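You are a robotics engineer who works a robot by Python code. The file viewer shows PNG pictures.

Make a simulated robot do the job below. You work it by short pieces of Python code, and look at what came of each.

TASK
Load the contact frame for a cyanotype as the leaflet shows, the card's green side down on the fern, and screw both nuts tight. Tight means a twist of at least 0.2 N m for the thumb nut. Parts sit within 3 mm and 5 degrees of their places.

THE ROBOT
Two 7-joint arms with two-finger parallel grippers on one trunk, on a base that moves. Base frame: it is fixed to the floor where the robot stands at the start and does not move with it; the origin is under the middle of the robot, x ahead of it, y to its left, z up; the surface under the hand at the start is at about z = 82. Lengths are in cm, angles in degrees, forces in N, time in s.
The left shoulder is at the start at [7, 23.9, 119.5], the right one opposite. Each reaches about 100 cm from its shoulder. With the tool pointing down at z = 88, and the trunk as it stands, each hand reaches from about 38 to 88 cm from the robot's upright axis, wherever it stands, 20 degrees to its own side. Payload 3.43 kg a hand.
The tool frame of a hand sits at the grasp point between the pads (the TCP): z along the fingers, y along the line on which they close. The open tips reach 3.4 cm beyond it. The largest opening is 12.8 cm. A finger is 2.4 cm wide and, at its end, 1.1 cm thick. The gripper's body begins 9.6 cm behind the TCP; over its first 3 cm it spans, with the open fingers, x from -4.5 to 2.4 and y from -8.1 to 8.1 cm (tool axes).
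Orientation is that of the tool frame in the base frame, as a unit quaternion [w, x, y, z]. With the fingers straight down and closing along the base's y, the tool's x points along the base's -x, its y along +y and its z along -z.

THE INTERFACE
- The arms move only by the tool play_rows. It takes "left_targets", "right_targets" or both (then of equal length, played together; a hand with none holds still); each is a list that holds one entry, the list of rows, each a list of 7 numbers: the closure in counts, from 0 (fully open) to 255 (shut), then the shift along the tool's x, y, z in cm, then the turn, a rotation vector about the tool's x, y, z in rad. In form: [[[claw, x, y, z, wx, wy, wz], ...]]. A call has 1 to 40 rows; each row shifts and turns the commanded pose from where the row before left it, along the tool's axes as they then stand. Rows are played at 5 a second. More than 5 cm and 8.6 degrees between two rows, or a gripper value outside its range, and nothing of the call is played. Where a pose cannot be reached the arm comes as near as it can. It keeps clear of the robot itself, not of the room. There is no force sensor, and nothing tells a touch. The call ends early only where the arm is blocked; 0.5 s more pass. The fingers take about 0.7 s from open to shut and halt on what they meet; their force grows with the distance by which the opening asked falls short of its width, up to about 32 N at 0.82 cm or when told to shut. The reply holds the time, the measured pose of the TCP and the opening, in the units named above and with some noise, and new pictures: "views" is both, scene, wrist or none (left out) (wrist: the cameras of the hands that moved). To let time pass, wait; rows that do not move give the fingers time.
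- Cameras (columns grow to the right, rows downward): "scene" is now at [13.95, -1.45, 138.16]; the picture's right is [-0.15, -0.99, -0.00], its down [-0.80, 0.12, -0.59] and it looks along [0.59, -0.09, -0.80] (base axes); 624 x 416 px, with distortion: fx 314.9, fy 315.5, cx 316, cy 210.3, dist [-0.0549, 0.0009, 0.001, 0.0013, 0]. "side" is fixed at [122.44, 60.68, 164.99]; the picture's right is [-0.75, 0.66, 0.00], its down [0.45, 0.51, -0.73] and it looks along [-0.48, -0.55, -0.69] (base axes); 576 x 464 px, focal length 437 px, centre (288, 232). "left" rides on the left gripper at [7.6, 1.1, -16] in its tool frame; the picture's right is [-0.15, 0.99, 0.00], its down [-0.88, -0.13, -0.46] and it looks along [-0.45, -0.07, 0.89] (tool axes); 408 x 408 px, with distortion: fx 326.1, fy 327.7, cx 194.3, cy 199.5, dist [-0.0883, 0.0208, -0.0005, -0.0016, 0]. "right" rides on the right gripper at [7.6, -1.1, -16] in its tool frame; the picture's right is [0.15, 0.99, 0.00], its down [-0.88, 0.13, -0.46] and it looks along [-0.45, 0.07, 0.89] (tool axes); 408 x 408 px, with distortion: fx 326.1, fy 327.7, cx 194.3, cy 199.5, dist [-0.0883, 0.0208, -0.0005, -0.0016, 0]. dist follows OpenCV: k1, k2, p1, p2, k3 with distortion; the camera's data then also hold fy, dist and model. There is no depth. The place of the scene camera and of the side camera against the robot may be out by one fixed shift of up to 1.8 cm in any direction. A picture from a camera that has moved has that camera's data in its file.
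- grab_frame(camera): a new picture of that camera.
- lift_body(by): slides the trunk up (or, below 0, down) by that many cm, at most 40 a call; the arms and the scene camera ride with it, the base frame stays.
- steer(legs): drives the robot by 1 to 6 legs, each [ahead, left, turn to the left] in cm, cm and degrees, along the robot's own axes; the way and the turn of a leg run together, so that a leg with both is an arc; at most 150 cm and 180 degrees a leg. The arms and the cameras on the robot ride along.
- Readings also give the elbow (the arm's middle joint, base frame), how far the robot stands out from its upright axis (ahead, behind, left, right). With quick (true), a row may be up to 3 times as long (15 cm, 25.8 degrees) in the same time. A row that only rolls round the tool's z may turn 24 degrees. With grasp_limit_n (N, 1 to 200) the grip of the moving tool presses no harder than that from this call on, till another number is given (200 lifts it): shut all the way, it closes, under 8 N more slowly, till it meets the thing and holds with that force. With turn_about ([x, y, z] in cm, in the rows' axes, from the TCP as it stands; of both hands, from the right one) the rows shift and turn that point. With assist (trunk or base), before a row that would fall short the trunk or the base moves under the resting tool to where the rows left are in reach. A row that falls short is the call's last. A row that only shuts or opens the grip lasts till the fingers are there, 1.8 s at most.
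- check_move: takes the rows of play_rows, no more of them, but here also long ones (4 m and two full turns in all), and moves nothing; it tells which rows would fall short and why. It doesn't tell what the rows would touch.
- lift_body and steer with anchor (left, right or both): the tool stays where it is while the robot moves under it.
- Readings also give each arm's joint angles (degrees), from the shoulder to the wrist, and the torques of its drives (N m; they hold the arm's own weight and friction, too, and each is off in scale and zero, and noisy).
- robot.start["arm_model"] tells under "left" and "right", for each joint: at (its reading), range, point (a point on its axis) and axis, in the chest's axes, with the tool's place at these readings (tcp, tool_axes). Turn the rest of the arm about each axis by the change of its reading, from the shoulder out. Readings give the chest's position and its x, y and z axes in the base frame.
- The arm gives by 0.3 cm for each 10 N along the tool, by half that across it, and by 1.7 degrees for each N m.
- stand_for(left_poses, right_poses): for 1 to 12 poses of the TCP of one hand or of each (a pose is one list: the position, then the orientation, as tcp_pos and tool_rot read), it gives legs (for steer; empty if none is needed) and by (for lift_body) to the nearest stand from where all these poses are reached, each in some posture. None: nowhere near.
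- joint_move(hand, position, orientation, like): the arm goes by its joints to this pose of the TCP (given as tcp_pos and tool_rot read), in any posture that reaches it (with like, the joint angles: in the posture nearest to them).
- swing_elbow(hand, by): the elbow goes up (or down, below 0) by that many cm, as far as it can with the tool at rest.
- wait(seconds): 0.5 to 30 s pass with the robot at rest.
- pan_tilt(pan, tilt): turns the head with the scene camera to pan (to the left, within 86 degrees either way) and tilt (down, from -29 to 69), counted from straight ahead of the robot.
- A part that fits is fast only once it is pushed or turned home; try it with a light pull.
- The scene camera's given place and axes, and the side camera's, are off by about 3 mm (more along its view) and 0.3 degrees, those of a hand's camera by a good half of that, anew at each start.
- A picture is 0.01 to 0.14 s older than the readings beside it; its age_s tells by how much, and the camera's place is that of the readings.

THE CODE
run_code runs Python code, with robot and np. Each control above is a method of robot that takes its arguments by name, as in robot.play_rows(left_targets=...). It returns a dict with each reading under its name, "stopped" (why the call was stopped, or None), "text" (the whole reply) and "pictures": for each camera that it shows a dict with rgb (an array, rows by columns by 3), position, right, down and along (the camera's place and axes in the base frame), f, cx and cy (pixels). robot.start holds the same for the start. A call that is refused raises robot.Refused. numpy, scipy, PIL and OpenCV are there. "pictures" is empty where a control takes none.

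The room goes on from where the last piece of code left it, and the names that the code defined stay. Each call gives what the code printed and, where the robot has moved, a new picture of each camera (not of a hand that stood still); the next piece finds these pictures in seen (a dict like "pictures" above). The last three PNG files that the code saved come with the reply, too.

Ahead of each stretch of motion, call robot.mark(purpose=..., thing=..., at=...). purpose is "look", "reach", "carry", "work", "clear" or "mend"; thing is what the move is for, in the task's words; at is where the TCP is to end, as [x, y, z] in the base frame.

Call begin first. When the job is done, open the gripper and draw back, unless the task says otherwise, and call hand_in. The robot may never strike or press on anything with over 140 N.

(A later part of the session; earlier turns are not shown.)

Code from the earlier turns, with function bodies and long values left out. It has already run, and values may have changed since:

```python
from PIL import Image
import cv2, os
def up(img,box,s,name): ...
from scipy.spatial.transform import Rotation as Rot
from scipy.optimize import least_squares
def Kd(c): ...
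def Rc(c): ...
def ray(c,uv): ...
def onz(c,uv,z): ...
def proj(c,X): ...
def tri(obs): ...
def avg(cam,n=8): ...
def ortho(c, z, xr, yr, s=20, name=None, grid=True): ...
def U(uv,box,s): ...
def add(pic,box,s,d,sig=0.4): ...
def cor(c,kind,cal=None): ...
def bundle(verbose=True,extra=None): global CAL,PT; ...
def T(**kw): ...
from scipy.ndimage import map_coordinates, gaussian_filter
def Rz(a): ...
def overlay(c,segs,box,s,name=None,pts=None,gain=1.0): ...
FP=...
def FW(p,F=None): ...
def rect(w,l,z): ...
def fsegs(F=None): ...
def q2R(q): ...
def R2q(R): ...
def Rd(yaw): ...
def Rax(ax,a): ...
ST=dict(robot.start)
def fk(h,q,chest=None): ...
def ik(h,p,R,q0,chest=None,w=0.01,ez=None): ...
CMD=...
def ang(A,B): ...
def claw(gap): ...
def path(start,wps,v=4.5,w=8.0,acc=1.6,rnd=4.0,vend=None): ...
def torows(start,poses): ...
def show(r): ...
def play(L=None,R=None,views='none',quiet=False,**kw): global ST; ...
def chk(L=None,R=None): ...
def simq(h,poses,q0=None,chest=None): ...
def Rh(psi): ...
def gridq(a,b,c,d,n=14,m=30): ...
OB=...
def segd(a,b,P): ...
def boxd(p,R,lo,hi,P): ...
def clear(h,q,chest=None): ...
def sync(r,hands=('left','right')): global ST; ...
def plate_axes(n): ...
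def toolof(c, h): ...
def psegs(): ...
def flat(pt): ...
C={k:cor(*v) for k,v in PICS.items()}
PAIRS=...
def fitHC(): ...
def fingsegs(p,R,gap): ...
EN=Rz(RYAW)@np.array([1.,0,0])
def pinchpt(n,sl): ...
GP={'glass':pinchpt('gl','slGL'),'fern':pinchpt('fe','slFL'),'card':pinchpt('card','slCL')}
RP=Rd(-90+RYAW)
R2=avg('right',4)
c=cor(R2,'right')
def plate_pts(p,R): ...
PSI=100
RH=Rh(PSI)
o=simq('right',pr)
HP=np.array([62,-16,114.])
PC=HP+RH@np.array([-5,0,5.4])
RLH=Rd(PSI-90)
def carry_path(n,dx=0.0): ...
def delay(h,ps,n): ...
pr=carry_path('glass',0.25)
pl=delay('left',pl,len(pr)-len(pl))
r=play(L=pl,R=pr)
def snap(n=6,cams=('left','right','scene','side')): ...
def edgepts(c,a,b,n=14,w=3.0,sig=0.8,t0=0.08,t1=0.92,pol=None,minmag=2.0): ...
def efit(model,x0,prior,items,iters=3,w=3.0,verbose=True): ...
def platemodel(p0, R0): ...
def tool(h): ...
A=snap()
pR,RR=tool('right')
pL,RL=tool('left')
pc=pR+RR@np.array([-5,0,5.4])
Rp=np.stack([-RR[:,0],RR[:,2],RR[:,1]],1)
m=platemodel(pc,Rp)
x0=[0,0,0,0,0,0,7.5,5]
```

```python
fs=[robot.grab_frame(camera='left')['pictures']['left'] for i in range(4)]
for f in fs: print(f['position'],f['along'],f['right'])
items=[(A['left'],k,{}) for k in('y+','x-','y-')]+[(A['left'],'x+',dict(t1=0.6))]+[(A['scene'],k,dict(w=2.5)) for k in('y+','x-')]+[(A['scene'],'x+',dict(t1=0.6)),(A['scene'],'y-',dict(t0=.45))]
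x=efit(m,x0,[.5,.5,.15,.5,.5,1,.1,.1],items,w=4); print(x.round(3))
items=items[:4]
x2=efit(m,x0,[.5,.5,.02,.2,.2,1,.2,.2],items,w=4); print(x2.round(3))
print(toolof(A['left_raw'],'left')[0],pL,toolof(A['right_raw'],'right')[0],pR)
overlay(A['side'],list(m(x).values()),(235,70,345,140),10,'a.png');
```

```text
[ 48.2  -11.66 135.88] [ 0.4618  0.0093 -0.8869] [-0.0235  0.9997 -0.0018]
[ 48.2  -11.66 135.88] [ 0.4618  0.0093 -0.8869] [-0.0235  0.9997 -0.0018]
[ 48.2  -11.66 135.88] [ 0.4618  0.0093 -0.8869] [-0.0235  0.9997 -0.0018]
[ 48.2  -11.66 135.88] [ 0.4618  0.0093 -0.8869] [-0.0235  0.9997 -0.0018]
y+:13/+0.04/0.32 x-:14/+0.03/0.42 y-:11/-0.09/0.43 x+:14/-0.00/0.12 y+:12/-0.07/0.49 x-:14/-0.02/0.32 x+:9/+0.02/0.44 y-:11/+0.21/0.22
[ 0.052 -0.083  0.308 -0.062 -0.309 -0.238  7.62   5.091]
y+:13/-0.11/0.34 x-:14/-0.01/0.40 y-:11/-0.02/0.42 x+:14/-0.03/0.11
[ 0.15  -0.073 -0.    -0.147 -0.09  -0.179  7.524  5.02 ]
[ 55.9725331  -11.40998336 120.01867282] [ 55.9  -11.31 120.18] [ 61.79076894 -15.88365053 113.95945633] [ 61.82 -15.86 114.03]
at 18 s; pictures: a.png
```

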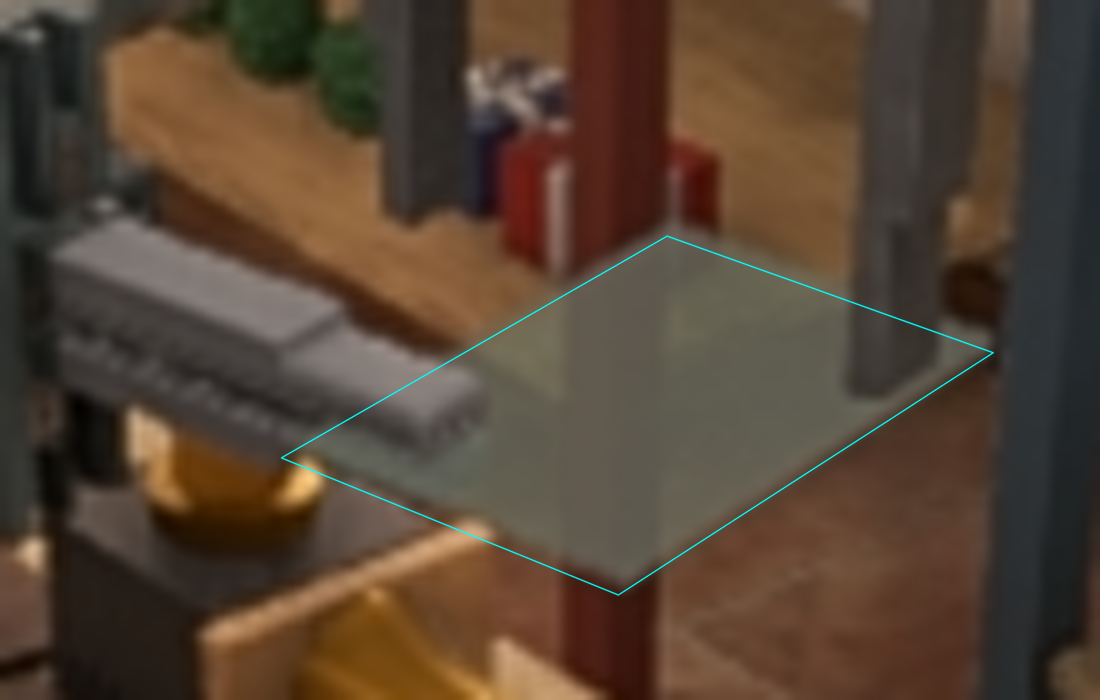

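```python
def relmove(h,dp=(0,0,0),dr=(0,0,0)):
    p,R,g=CMD[h]; return p+R@np.array(dp,float), R@Rot.from_rotvec(np.radians(dr)).as_matrix()
def in_tool(c_raw,h,P):
    p,R=toolof(c_raw,h); return (np.array(P)-p)@R
Rpl=Rp@Rot.from_rotvec(np.radians(x2[3:6])).as_matrix(); ppl=pc+Rp@x2[:3]
q=in_tool(A['left_raw'],'left',ppl); rr=np.degrees(Rot.from_matrix(toolof(A['left_raw'],'left')[1].T@Rpl).as_rotvec()); print(q,rr)
tp,tR=relmove('left',(q[0],q[1],3.12),(0,0,rr[2]))
robot.mark(purpose="reach", thing="glass", at=tp.tolist())
pl=path(CMD['left'],[(tp,tR,claw(11.0),1.5)])
pl+=[(tp,tR,255)]
r=play(L=pl,grasp_limit_n=20)
A2=snap(4)
up(A2['side']['rgb'],(235,60,345,140),10,'a.png')
up(A2['scene']['rgb'],(190,110,340,230),8,'b.png')
up(A2['right']['rgb'],(100,80,260,290),5,'c.png')
```

```text
[ 0.16836772 -0.03786674  6.0106404 ] [-0.15057048  0.02824356 -0.17340214]
left [ 55.92 -11.45 116.89] err [-0.06  0.17  0.01] [ 0.02 -0.23  0.15] gap 9.98 q [99.9, 1.8, -88.5, 86.9, -80.7, 92.3, -84.3] elb [49.18, 21.97, 139.1] tq [23.73, 2.38, 8.77, -2.49, 0.15, 0.34, 0.05]
right [ 61.81 -15.82 114.04] err [-0.19  0.18  0.04] [ 0.09 -0.07 -0.18] gap 0.21 q [50.8, 43.1, -49.1, 81.5, -31.1, 73.2, 6.4] elb [33.83, -51.4, 112.24] tq [24.19, 6.64, 10.1, 2.34, 1.4, -0.58, -0.28]
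t 19.5 stopped None chest [0.7, -0.13, 131.31]
at 20 s; pictures: scene, left, side, a.png, b.png, c.png
```

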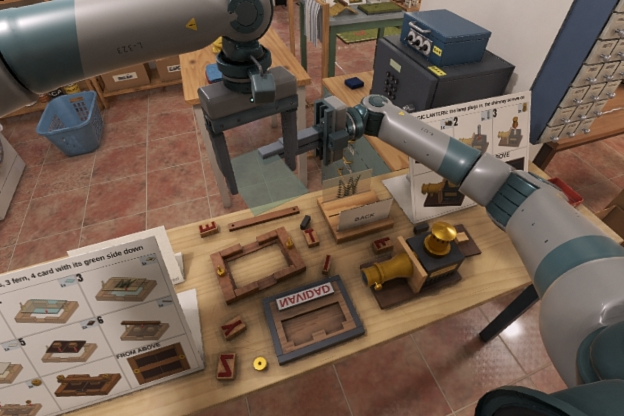

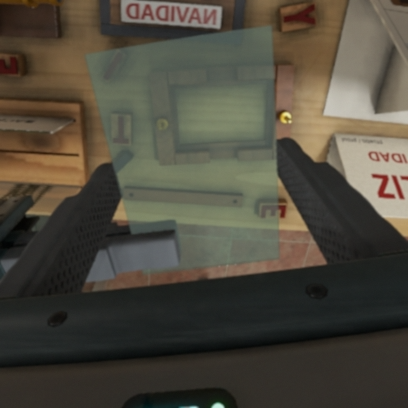

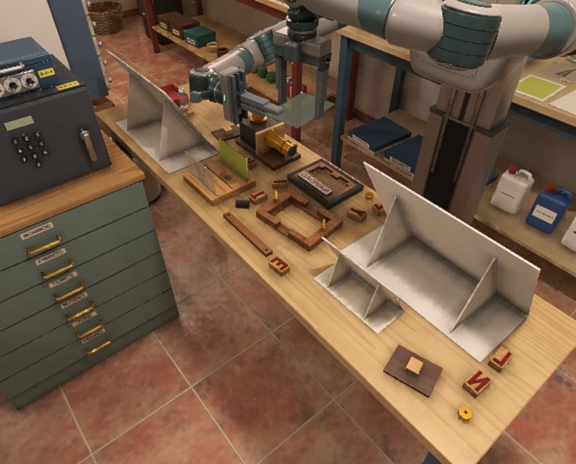

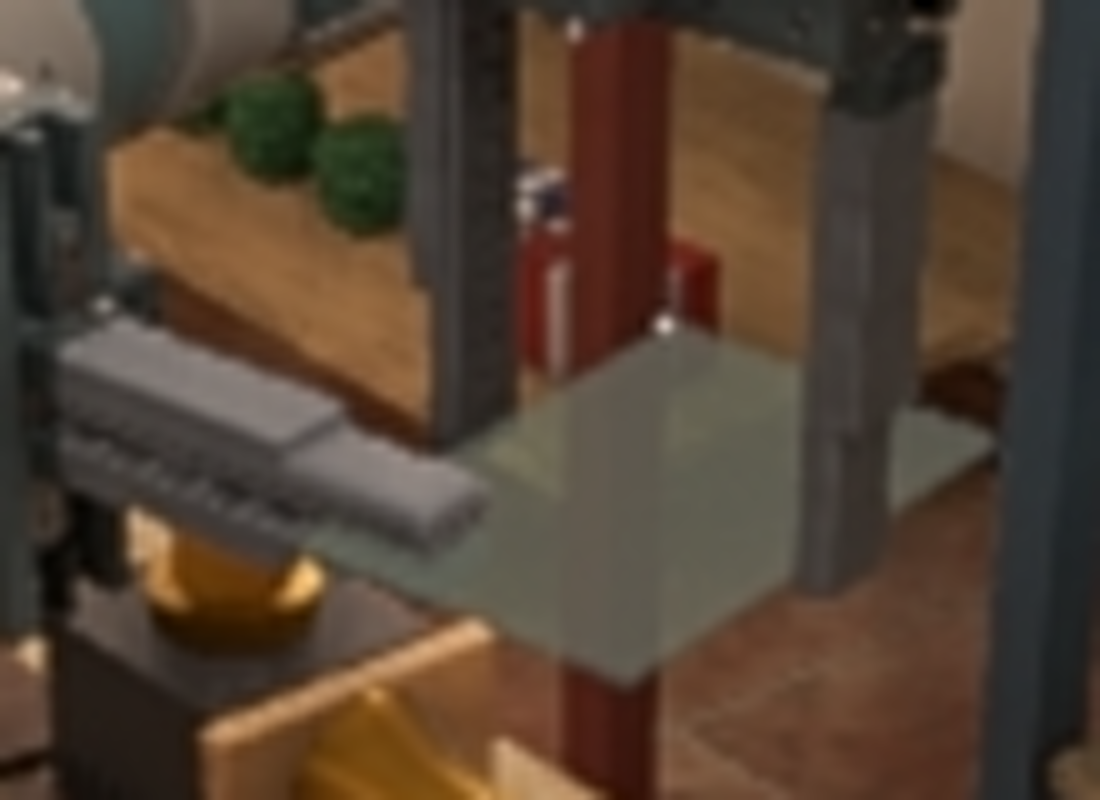

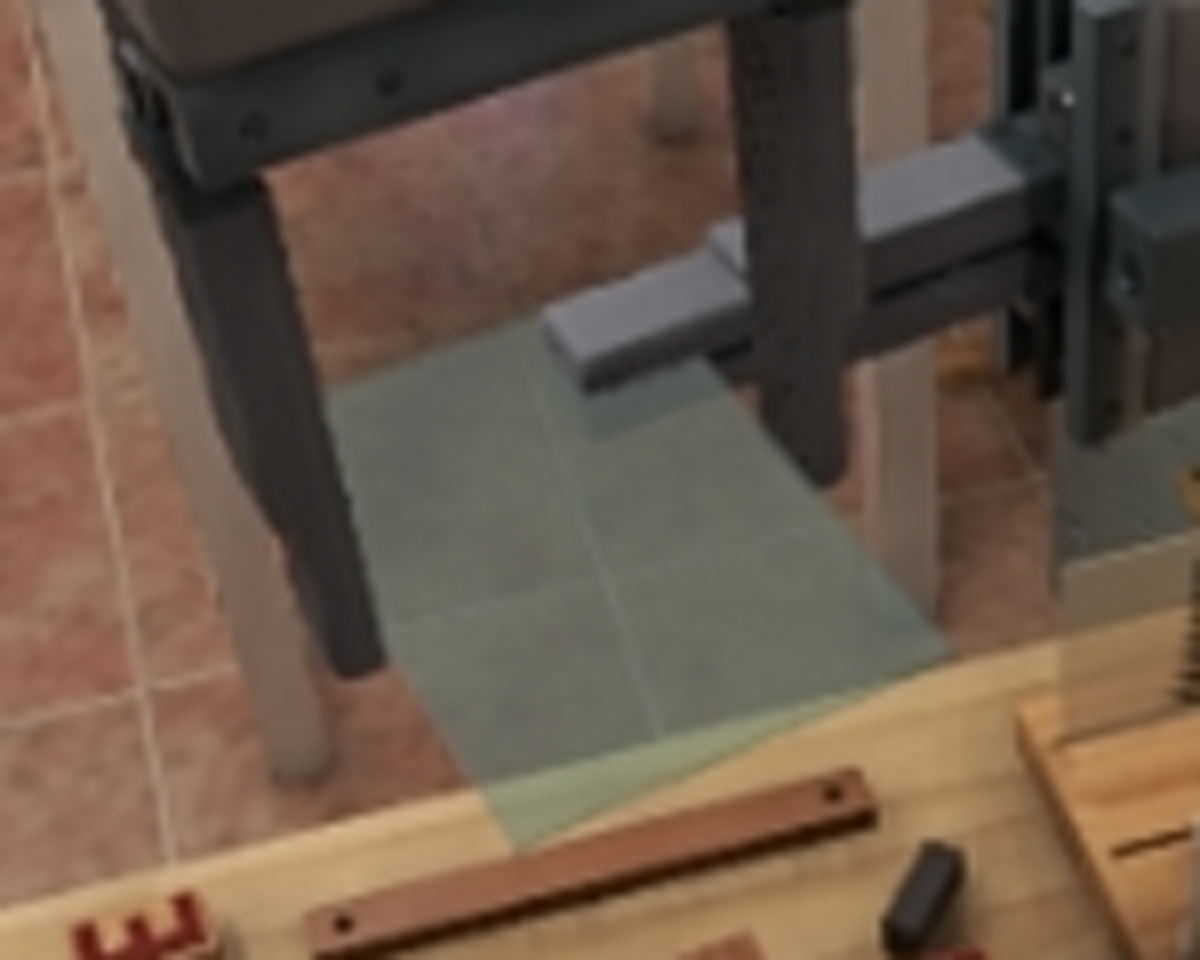

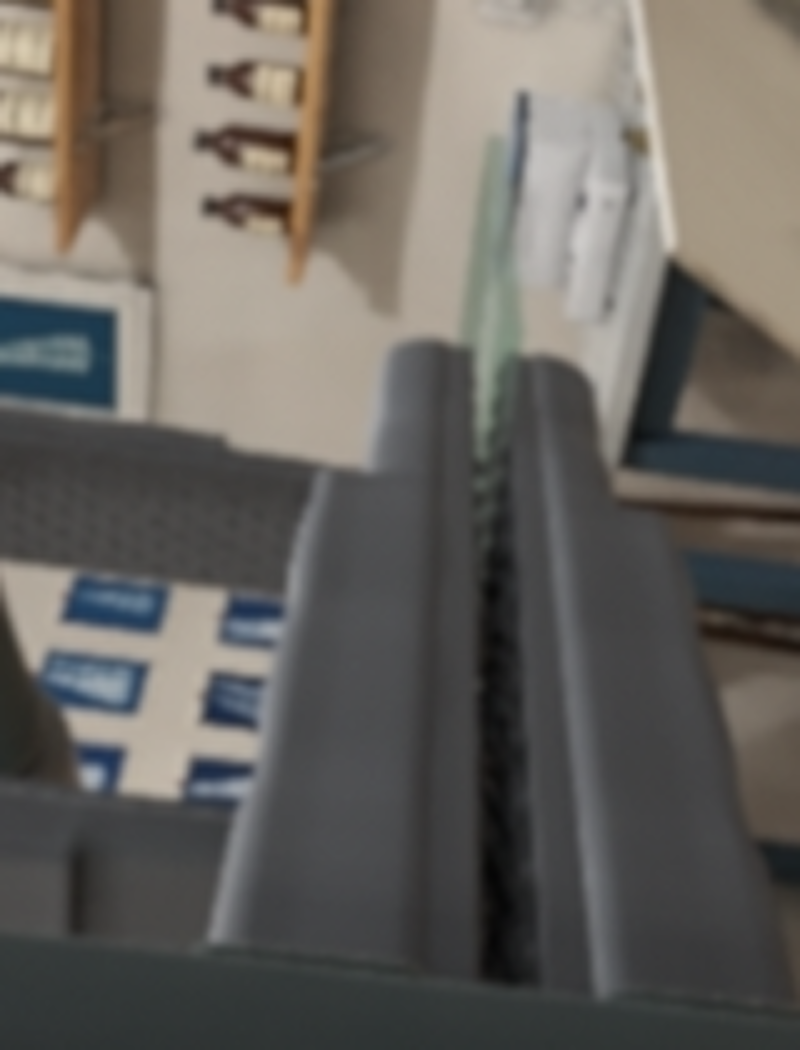

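```python
def armsegs(h):
    J=fk(h,ST[h+'_joint angles'])[2]; return J
def circ(c,p,r):
    o=np.array(c['position']); v=p-o; v/=np.linalg.norm(v); a=np.cross(v,[0,0,1]);a/=np.linalg.norm(a);b=np.cross(v,a)
    P=[p+r*(np.cos(t)*a+np.sin(t)*b) for t in np.linspace(0,6.283,17)]; return [(P[i],P[i+1]) for i in range(16)]
J=armsegs('right'); sg=[]
for t in np.linspace(0,1,5): sg+=circ(A2['scene'],J[3]+t*(J[5]-J[3]),5)
overlay(A2['scene'],sg,(300,60,624,300),4,'a.png')
FP.update(x=59.35,y=-7.12,yaw=5.25,zt=84.43,zl=82.83,zn=82.83,z0=82.03)
RF=Rd(90+FP['yaw'])
pl=path(CMD['left'],[([FP['x'],FP['y'],101],RF,255),([FP['x'],FP['y'],86.3],RF,255)])
for x in simq('left',pl)[::2]: print(x[0].round(0),x[2][3].round(0),x[2][5].round(0),clear('left',x[0]))
```

```text
[ 99.   1. -89.  85. -81.  92. -84.] [ 50.  22. 138.] [ 56. -12. 140.] (12.9, 'leaflet', 'fing')
[ 98.   2. -91.  86. -82.  90. -73.] [ 50.  22. 137.] [ 57. -11. 138.] (11.9, 'leaflet', 'fing')
[ 96.   3. -93.  86. -84.  88. -58.] [ 50.  23. 136.] [ 57. -10. 135.] (11.8, 'leaflet', 'fing')
[ 94.   4. -95.  87. -85.  86. -43.] [ 50.  24. 134.] [ 58.  -9. 132.] (12.2, 'leaflet', 'fing')
[ 92.   5. -97.  86. -87.  84. -29.] [ 50.  24. 133.] [ 58.  -8. 129.] (12.5, 'leaflet', 'body')
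[ 90.   5. -98.  86. -89.  82. -14.] [ 50.  25. 131.] [ 59.  -8. 126.] (12.1, 'leaflet', 'body')
[  87.    5. -101.   84.  -92.   79.   -5.] [ 50.  25. 128.] [ 59.  -7. 121.] (10.0, 'leaflet', 'fore')
[  80.    4. -104.   79.  -97.   74.   -7.] [ 49.  24. 123.] [ 59.  -7. 113.] (3.4, 'leaflet', 'fore')
[  77.    3. -106.   76.  -99.   71.   -8.] [ 49.  23. 121.] [ 59.  -7. 110.] (0.8, 'leaflet', 'fore')
at 20 s; pictures: a.png
```

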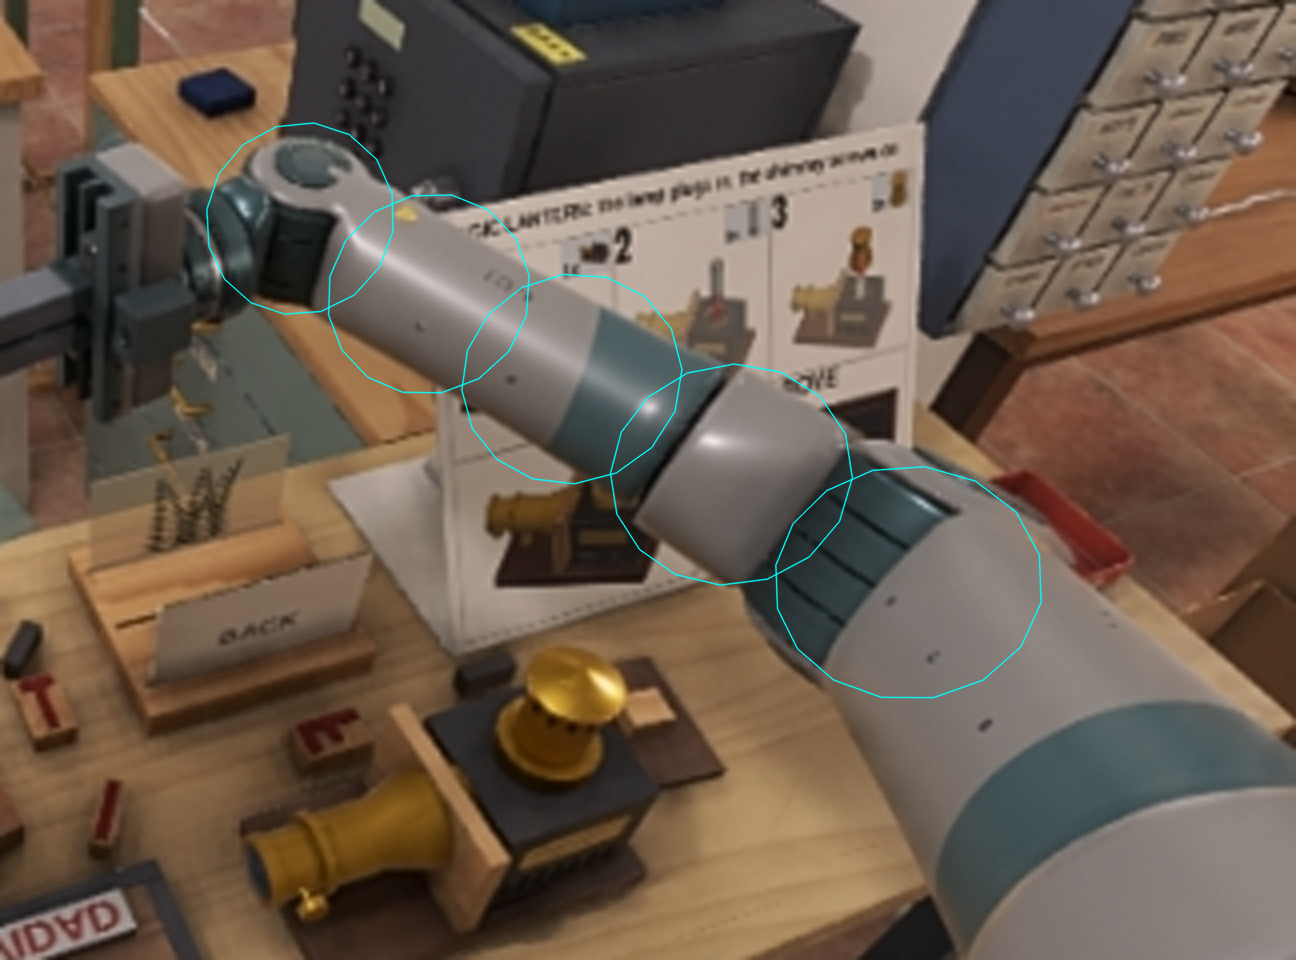

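```python
def clear(h,q,chest=None):
    p,R,J=fk(h,q,chest); best=(99,)
    sy=1.1 if h=='left' else -1.1
    for k,P in OB.items():
        for nm,d in (('upper',segd(J[1],J[3],P)-6.5),('fore',segd(J[3],J[5],P)-4.4),('wrist',segd(J[5],p-R[:,2]*15,P)-4.8),('body',boxd(p,R,(-4.5,-8.1,-16),(2.6,8.1,-9.6),P)),('cam',boxd(p,R,(2,sy-2.5,-19),(10,sy+2.5,-14),P)),('fing',boxd(p,R,(-1.3,-8.1,-9.6),(1.3,8.1,3.4),P))):
            if d<best[0]: best=(round(float(d),1),k,nm)
    return best
def release_and_go(nxt,zl=92.5):
    p,R,_=CMD['right']
    pr=[(p,R,claw(2.6))]
    g=GP[nxt]
    pr+=path((p,R,claw(2.6)),[(p-R[:,2]*7,R,claw(2.6)),([g[0],g[1],106],RP,claw(3)),([g[0],g[1],98],RP,claw(3))],rnd=3)
    pl=delay('left',path(CMD['left'],[([FP['x'],FP['y'],99],RF,255),([FP['x'],FP['y'],zl],RF,255)]),7)
    return pl,pr
pl,pr=release_and_go('fern'); print(len(pl),len(pr))
chk(L=pl,R=pr)
robot.mark(purpose="carry", thing="glass", at=[FP['x'],FP['y'],86.3])
r=play(R=pr[:1],quiet=True)
r=play(L=pl[1:],R=pr[1:])
print(clear('right',r['right_joint angles']),clear('left',r['left_joint angles']))
```

```text
22 21
every row is in reach
left [59.3  -7.06 92.5 ] err [-0.05  0.06  0.  ] [ 0.09 -0.24  0.02] gap 9.97 q [82.0, 5.0, -102.5, 82.8, -97.0, 76.0, -5.2] elb [49.21, 24.4, 124.87] tq [26.29, -1.43, 8.81, -0.49, -0.18, -0.14, 0.02]
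right [ 71.25 -32.29  97.85] err [-0.07  0.1  -0.15] [-0.08  0.24 -0.28] gap 3.01 q [75.6, 39.4, -79.3, 75.1, -101.2, 88.6, -52.8] elb [41.27, -48.68, 123.41] tq [27.78, 1.26, 9.66, -0.46, 0.17, -0.35, -0.35]
t 25.0 stopped None chest [0.71, -0.14, 131.5]
(14.3, 'leaflet2', 'body') (7.2, 'leaflet', 'fore')
at 25 s; pictures: scene, right, left, side
```

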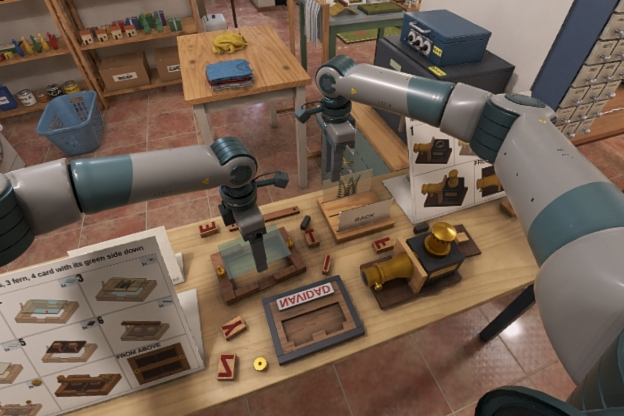

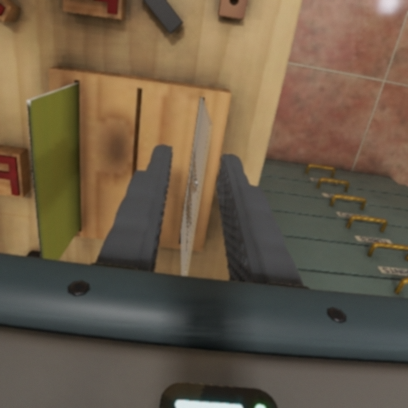

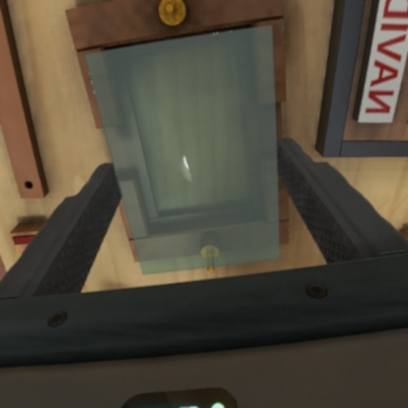

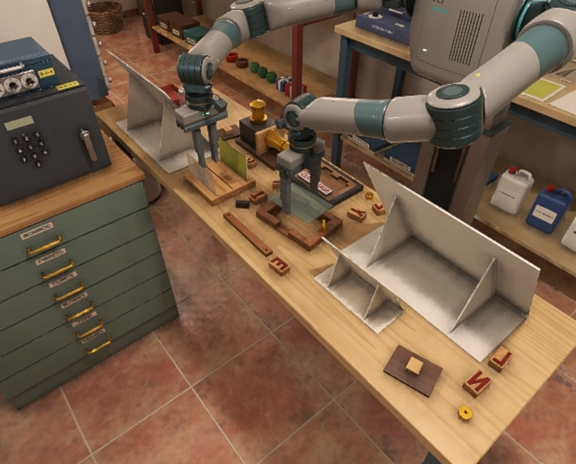

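```python
B=snap(6); PAIRS['left'].append((B['left_raw'],ST)); PAIRS['right'].append((B['right_raw'],ST)); fitHC()
pT,RT=toolof(B['left_raw'],'left')
mp=platemodel(pT+RT@np.array([0,0,2.9]),RT)
xp=efit(mp,[0,0,0,0,0,0,7.52,5.02],[.5,.3,.3,.5,1,1,.01,.01],[(B['left'],'x+',{}),(B['left'],'x-',{}),(B['left'],'y+',dict(t0=.6)),(B['left'],'y-',dict(t0=.6)),(B['left'],'y+',dict(t1=.35,n=6)),(B['left'],'y-',dict(t1=.35,n=6))],w=4); print('plate in tool',xp.round(3))
def framemodel(x):
    F=dict(FP); F.update(x=x[0],y=x[1],yaw=x[2],zt=x[3],ow=x[4],ol=x[5]); F['zl']=F['zn']=x[3]-1.6
    W=lambda *p: FW(p,F); z=F['zt']; ow,ol,nw=F['ow'],F['ol'],F['nw']
    d={'R':(W(-ow,-ol,z),W(ow,-ol,z)),'L':(W(-ow,ol,z),W(ow,ol,z))}
    for nm,sx in(('N',-1),('F',1)):
        d[nm+'R']=(W(sx*ow,-ol,z),W(sx*ow,-nw,z)); d[nm+'L']=(W(sx*ow,ol,z),W(sx*ow,nw,z))
    return d
overlay(B['left'],fsegs()+[(a,b,(255,0,0)) for a,b in mp(xp).values()],(55,0,305,285),4.8,'a.png',pts=[PT[k] for k in('cL','cR','tL','tR','hL')],gain=1.5)
up(B['left']['rgb'],(55,0,305,140),5.6,'b.png')
```

```text
left [  7.607   1.067 -15.875] [0.055 0.101 0.1  ]
right [  7.545  -1.197 -15.933] [0.039 0.128 0.059]
x+:14/-0.02/0.13 x-:13/-0.01/0.11 y+:14/-0.02/0.09 y-:13/+0.00/0.19 y+:6/+0.13/0.07 y-:6/-0.23/0.73
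plate in tool [ 0.028  0.03  -0.089  0.248  0.109  0.304  7.526  5.01 ]
at 25 s; pictures: a.png, b.png
```

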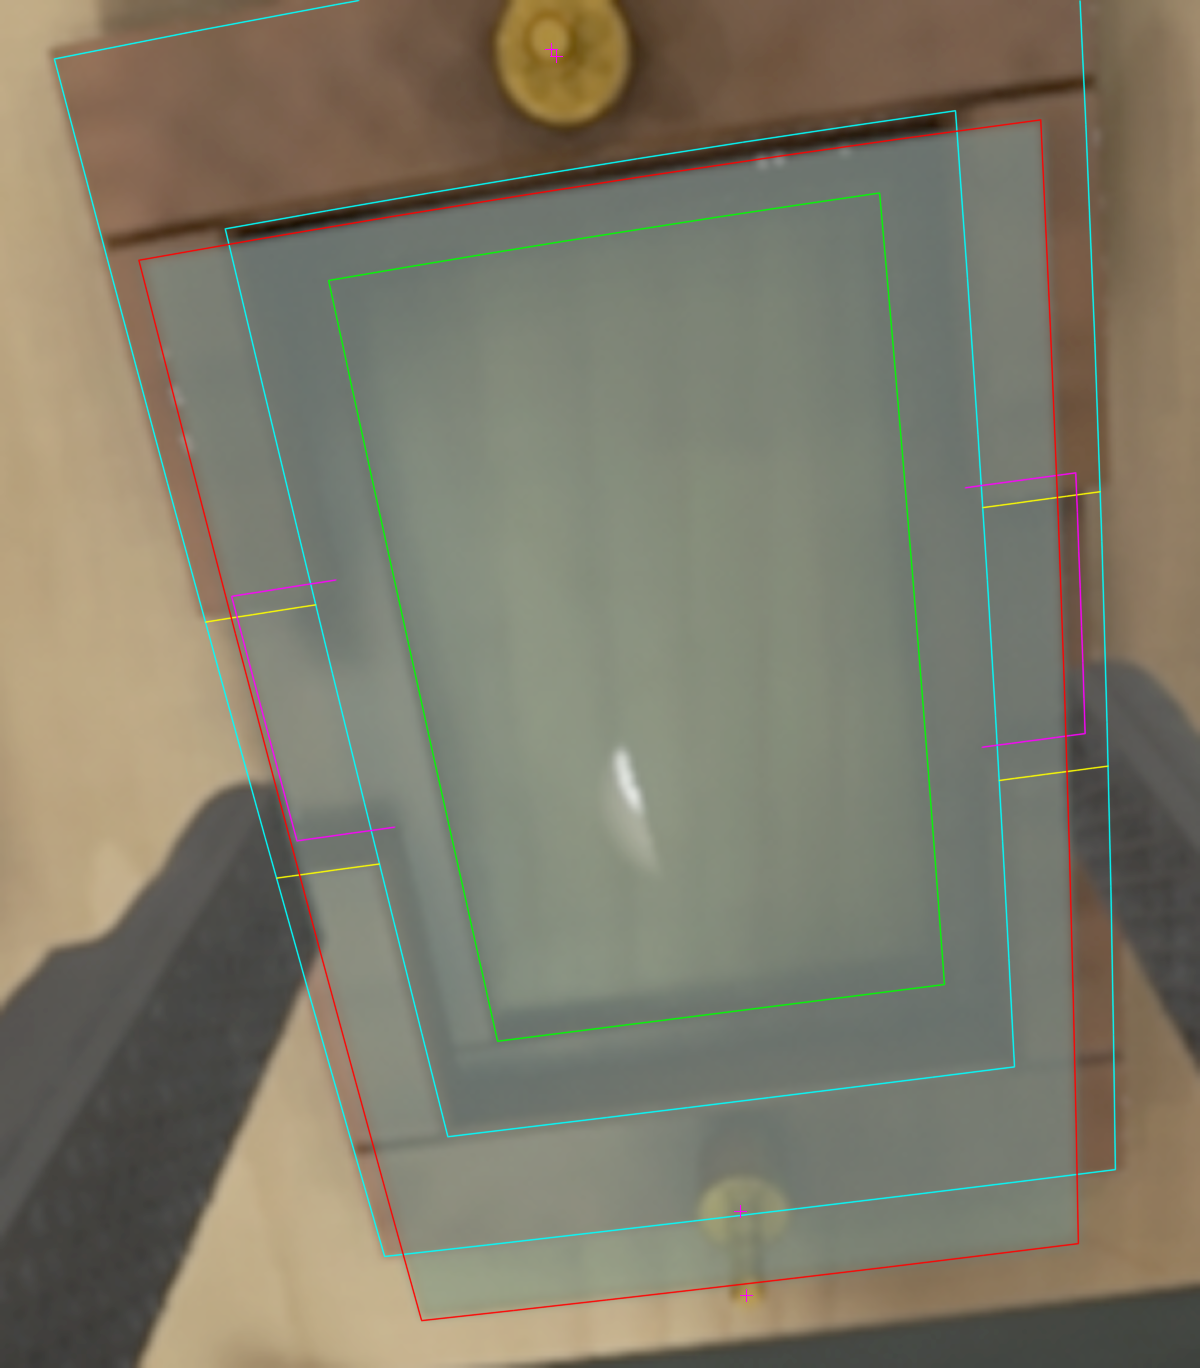

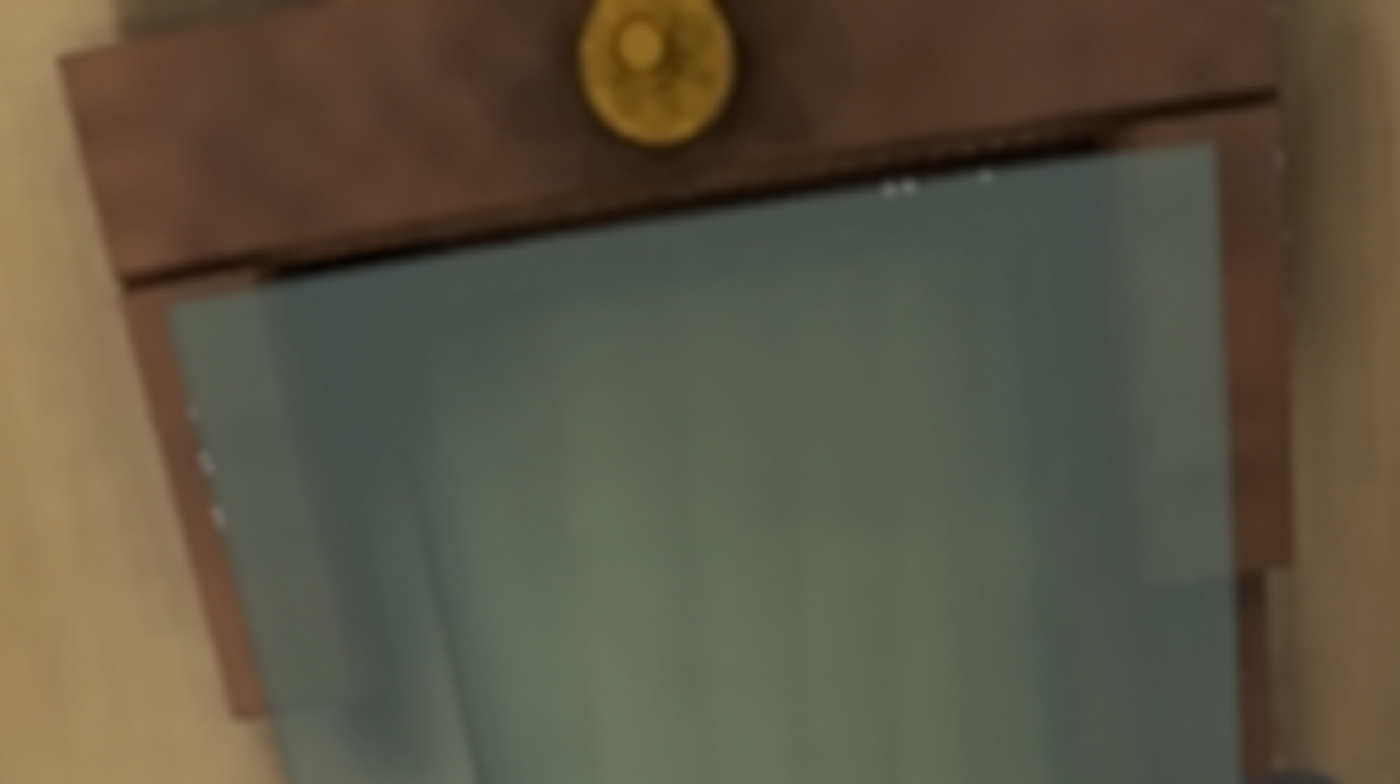

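```python
def framemodel(x):
    F=dict(FP); F.update(x=x[0],y=x[1],yaw=x[2],zt=x[3],ow=x[4],ol=x[5]); F['zl']=F['zn']=x[3]-1.6
    W=lambda *p: FW(p,F); z=F['zt']; ow,ol,nw=F['ow'],F['ol'],F['nw']
    d={'R':(W(-ow,-ol,z),W(ow,-ol,z)),'L':(W(-ow,ol,z),W(ow,ol,z))}
    for nm,sx in(('N',-1),('F',1)):
        d[nm+'R']=(W(sx*ow,-ol,z),W(sx*ow,-nw,z)); d[nm+'L']=(W(sx*ow,ol,z),W(sx*ow,nw,z))
    return d
cB=B['left']
items=[(cB,'NR',{}),(cB,'FR',{}),(cB,'NL',dict(t1=.45,n=6)),(cB,'FL',dict(t1=.45,n=6)),(cB,'R',dict(t0=.7,t1=.97,n=6)),(cB,'L',{})]
xf=efit(framemodel,[FP['x'],FP['y'],FP['yaw'],84.43,6.97,10.17],[.5,.5,1,.05,.2,.2],items); print(xf.round(3))
for k in('L0','L1','SR','SL'):
    c=C[k]; it=[(c,n,dict(w=2)) for n in('NR','FR','NL','FL','R','L')]
    print(k,efit(framemodel,[FP['x'],FP['y'],FP['yaw'],84.43,6.97,10.17],[.5,.5,1,.01,.2,.2],it,verbose=False).round(3))
box=(55,0)
for nm,uv,z in (('collarR',(564,56),86.02),('tipR',(550,36),88.3),('collarL',(744,1212),86.02),('seamFR',(115,243),84.4),('seamNR',(1088,82),84.4),('seamFL',(365,1147),84.4),('seamNL',(1110,1057),84.4)):
    P=onz(cB,U(uv,box,4.8),z); print(nm,P.round(2),(Rz(-xf[2])@(P-[xf[0],xf[1],0])).round(2))
Pp=pT+RT@(np.array([0,0,2.9])+xp[:3]); print('plate centre',Pp.round(2),'tool',pT.round(2),RT[:,2].round(4))
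Rpl=RT@Rot.from_rotvec(np.radians(xp[3:6])).as_matrix(); print('plate yaw',np.degrees(np.arctan2(Rpl[0,0],-Rpl[1,0])), Rpl[:,2])
```

```text
NR:7/+0.12/0.39 FR:14/-0.01/0.14 NL:6/+0.15/0.16 FL:6/-0.08/0.16 R:3/-0.00/0.16 L:7/+0.10/0.17
[59.297 -7.166  5.271 84.433  7.044 10.25 ]
L0 [59.28  -7.132  5.658 84.43   7.009 10.275]
L1 [59.586 -7.143  5.126 84.43   7.236 10.246]
SR [59.389 -7.162  5.236 84.43   7.01  10.229]
SL [59.385 -7.13   5.232 84.43   7.012 10.201]
collarR [ 60.12 -16.03  86.02] [ 0.01 -8.91 86.02]
tipR [ 60.13 -16.1   88.3 ] [ 0.01 -8.98 88.3 ]
collarL [58.46  1.76 86.02] [-0.02  8.97 86.02]
seamFR [ 66.79 -14.19  84.4 ] [ 6.82 -7.68 84.4 ]
seamNR [ 53.09 -15.5   84.4 ] [-6.94 -7.73 84.4 ]
seamFL [65.33  1.15 84.4 ] [ 6.77  7.73 84.4 ]
seamNL [51.8  -0.05 84.4 ] [-6.82  7.77 84.4 ]
plate centre [59.17 -7.03 89.58] tool [59.18 -7.   92.39] [ 0.0037  0.0008 -1.    ]
plate yaw 4.9613315347434765 [ 0.00815277 -0.00072438 -0.9999665 ]
at 25 s; pictures: none, as the robot has not moved
```

```python
FP.update(x=59.32,y=-7.16,yaw=5.26,ow=7.02,ol=10.23,iw=5.1,il=7.6)
def crop(c,uv,r=14,s=12):
    u,v=int(uv[0]),int(uv[1]); return cv2.resize(c['rgb'][v-r:v+r,u-r:u+r],None,fx=s,fy=s,interpolation=cv2.INTER_CUBIC)
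W=[('SL',(428,159)),('SD',(366,163)),('S0',(198,123)),('SR',(123,184))]
W2=[('SL',(364,310)),('SD',(540,269)),('SL',(235,88)),('SR',(186,351))]
Image.fromarray(np.vstack([np.hstack([crop(C[k],uv) for k,uv in w]) for w in (W,W2)])).save('a.png')
```

```text
at 25 s; pictures: a.png
```

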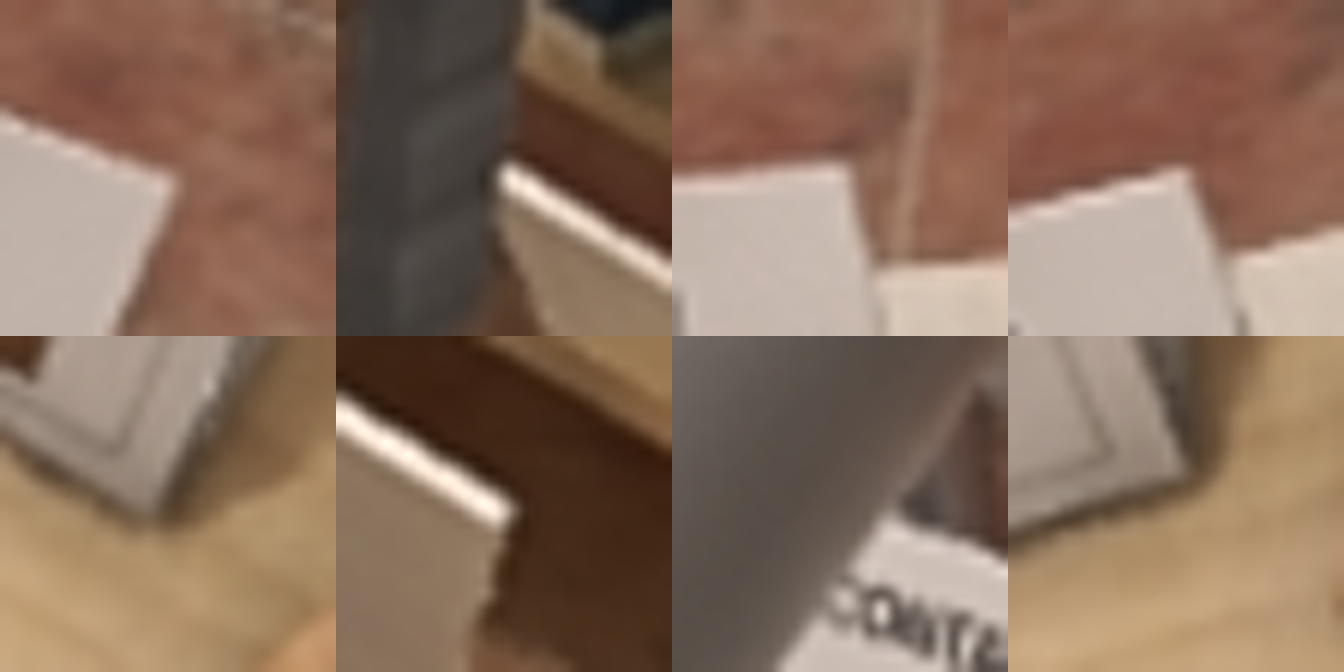

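```python
def cp(uv,p,col,row): return (int(uv[0])-14+(p[0]-336*col+.5)/12-.5,int(uv[1])-14+(p[1]-336*row+.5)/12-.5)
print(T(SL=cp((428,159),(181,177),0,0),SD=cp((366,163),(503,168),1,0),S0=cp((198,123),(850,160),2,0),SR=cp((123,184),(1189,166),3,0)))
print(onz(C['SL'],cp((364,310),(152,519),0,1),82.2),onz(C['SR'],cp((186,351),(1190,475),3,1),82.2))
print(onz(C['SD'],cp((540,269),(513,515),1,1),108.4))
tp=CMD['left'][0]+np.array([0.13,-0.135,0]); tp[2]=86.3; tR=Rz(0.3)@CMD['left'][1]
pl=path(CMD['left'],[([tp[0],tp[1],89.5],tR,255,2.0),(tp,tR,255,0.8)])
for x in simq('left',pl)[::2]: print(x[0].round(0),x[2][3].round(0),x[2][5].round(0),clear('left',x[0]))
```

```text
(array([ 54.6,   9. , 108.4]), [[-1.1, 0.3], [-1.7, -0.8], [-0.8, 0.5], [-0.8, 0.6]])
[39.64830421  9.61293391 82.2       ] [39.55547985  9.67440167 82.2       ]
[ 56.40255244  51.13020383 108.4       ]
[  81.    4. -103.   80.  -97.   75.   -7.] [ 49.  24. 124.] [ 59.  -7. 115.] (6.4, 'leaflet', 'fore')
[  79.    4. -104.   78.  -98.   74.   -7.] [ 49.  23. 123.] [ 59.  -7. 113.] (4.4, 'leaflet', 'fore')
[  78.    3. -104.   77.  -99.   73.   -8.] [ 49.  23. 122.] [ 59.  -7. 111.] (3.3, 'leaflet', 'fore')
[  77.    3. -105.   76. -100.   72.   -8.] [ 49.  23. 121.] [ 59.  -7. 110.] (2.3, 'leaflet', 'fore')
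at 25 s; pictures: none, as the robot has not moved
```

```python
robot.mark(purpose="carry", thing="glass", at=tp.tolist())
r=robot.swing_elbow(hand='left',by=6); ST=r; show(r); print(clear('left',r['left_joint angles']))
B2=snap(3,('left',))
def rel_plate_frame(c,craw,verbose=True,zp=2.85):
    pT,RT=toolof(craw,'left')
    mp=platemodel(pT+RT@np.array([0,0,zp]),RT)
    xp=efit(mp,[0,0,0,0,0,0,7.52,5.01],[.5,.3,.3,.5,1,1,.01,.01],[(c,'x+',{}),(c,'x-',{}),(c,'y+',dict(t0=.6)),(c,'y-',dict(t0=.6)),(c,'y+',dict(t1=.3,n=6)),(c,'y-',dict(t1=.25,n=6))],w=4,verbose=verbose)
    items=[(c,'NR',{}),(c,'FR',{}),(c,'NL',dict(t1=.45,n=6)),(c,'FL',dict(t1=.45,n=6)),(c,'R',dict(t0=.7,t1=.97,n=6)),(c,'L',{})]
    xf=efit(framemodel,[FP['x'],FP['y'],FP['yaw'],84.43,7.04,10.25],[.5,.5,1,.1,.02,.02],items,verbose=verbose)
    Pp=pT+RT@(np.array([0,0,zp])+xp[:3]); Rpl=RT@Rot.from_rotvec(np.radians(xp[3:6])).as_matrix(); yw=np.degrees(np.arctan2(Rpl[0,0],-Rpl[1,0]))
    print('plate in tool',xp.round(2),'frame',xf.round(2)); print('plate',Pp.round(2),round(yw,2),'need',(xf[:2]-Pp[:2]).round(3),round(xf[2]-yw,2))
    return xf[:2]-Pp[:2],xf[2]-yw,xp,xf,mp
d,dyaw,xp,xf,mp=rel_plate_frame(B2['left'],B2['left_raw'])
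```

```text
left [59.28 -7.07 92.48] err [-0.07  0.05 -0.02] [ 0.09 -0.24  0.02] gap 9.97 q [91.8, 1.2, -118.2, 82.6, -84.6, 62.3, -5.0] elb [49.94, 21.98, 131.34] tq [26.24, 1.66, 7.26, -2.91, 0.1, -0.12, 0.02]
right [ 71.26 -32.28  97.84] err [-0.06  0.11 -0.16] [-0.08  0.24 -0.28] gap 3.01 q [75.7, 39.4, -79.9, 74.9, -101.0, 88.0, -52.8] elb [41.01, -48.72, 123.71] tq [27.82, 0.43, 9.66, -0.46, 0.17, -0.28, -0.37]
t 26.2 stopped None chest [0.66, -0.2, 131.79]
(9.9, 'leaflet', 'fore')
x+:14/-0.01/0.14 x-:14/-0.00/0.19 y+:14/-0.00/0.12 y-:13/-0.01/0.17 y+:6/+0.09/0.08 y-:6/+0.09/0.19
NR:8/-0.00/0.48 FR:14/+0.00/0.13 NL:6/+0.20/0.16 FL:6/-0.10/0.14 R:3/+0.01/0.16 L:9/+0.00/0.24
plate in tool [ 0.03  0.03 -0.04 -0.05 -0.08  0.36  7.52  5.01] frame [59.3  -7.16  5.27 84.44  7.05 10.25]
plate [59.15 -7.04 89.57] 4.9 need [ 0.152 -0.12 ] 0.37
at 26 s; pictures: scene, side
```

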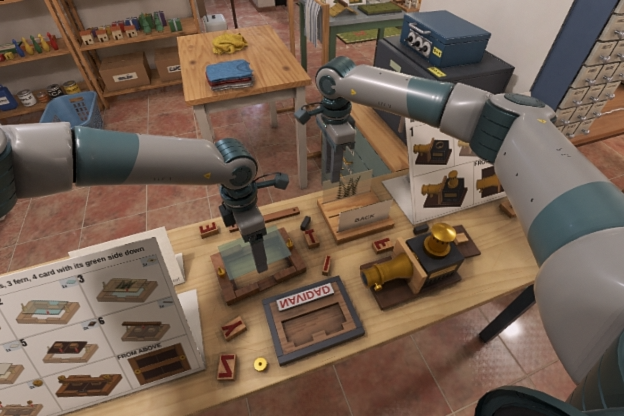

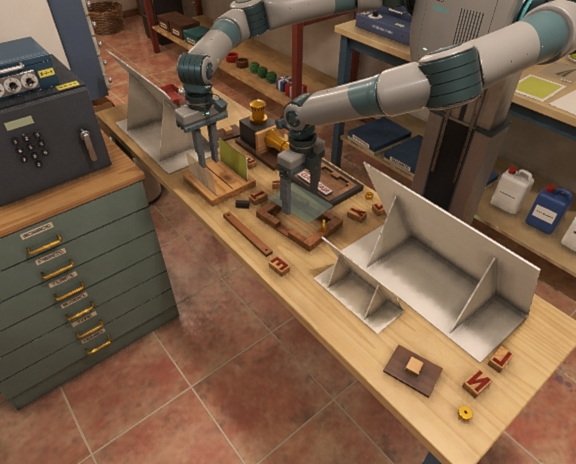

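```python
tp=CMD['left'][0]+np.r_[d,0]; tp[2]=87.8; tR=Rz(dyaw)@CMD['left'][1]
r=play(L=path(CMD['left'],[(tp,tR,255,2.0)]))
B3=snap(3,('left',))
d,dyaw,xp,xf,mp=rel_plate_frame(B3['left'],B3['left_raw'])
up(B3['left']['rgb'],(45,0,325,290),4.5,'a.png')
```

```text
left [59.27 -7.17 87.77] err [-0.23  0.07 -0.03] [ 0.01 -0.16 -0.19] gap 9.97 q [87.4, 0.0, -119.7, 78.8, -87.0, 60.2, -5.8] elb [49.71, 20.87, 128.14] tq [24.58, 0.63, 7.74, -1.93, 0.01, -0.12, 0.05]
right [ 71.24 -32.3   97.86] err [-0.08  0.09 -0.14] [-0.08  0.24 -0.28] gap 3.01 q [75.7, 39.4, -79.9, 75.0, -101.0, 88.1, -52.8] elb [41.39, -48.65, 123.44] tq [28.22, 0.71, 9.72, -0.55, 0.17, -0.29, -0.36]
t 27.7 stopped None chest [0.65, -0.22, 131.79]
x+:14/+0.00/0.16 x-:14/+0.02/0.14 y+:14/+0.00/0.16 y-:14/+0.03/0.11 y+:6/+0.06/0.09 y-:6/+0.00/0.19
NR:11/+0.08/0.49 FR:14/-0.10/0.18 NL:5/+0.21/0.12 FL:5/-0.21/0.22 R:1/-0.00/0.00
plate in tool [ 0.02  0.03 -0.04 -0.02  0.23  0.25  7.52  5.01] frame [59.39 -7.23  5.45 84.58  7.05 10.25]
plate [59.27 -7.26 85.08] 5.24 need [0.121 0.029] 0.21
at 28 s; pictures: scene, left, side, a.png
```

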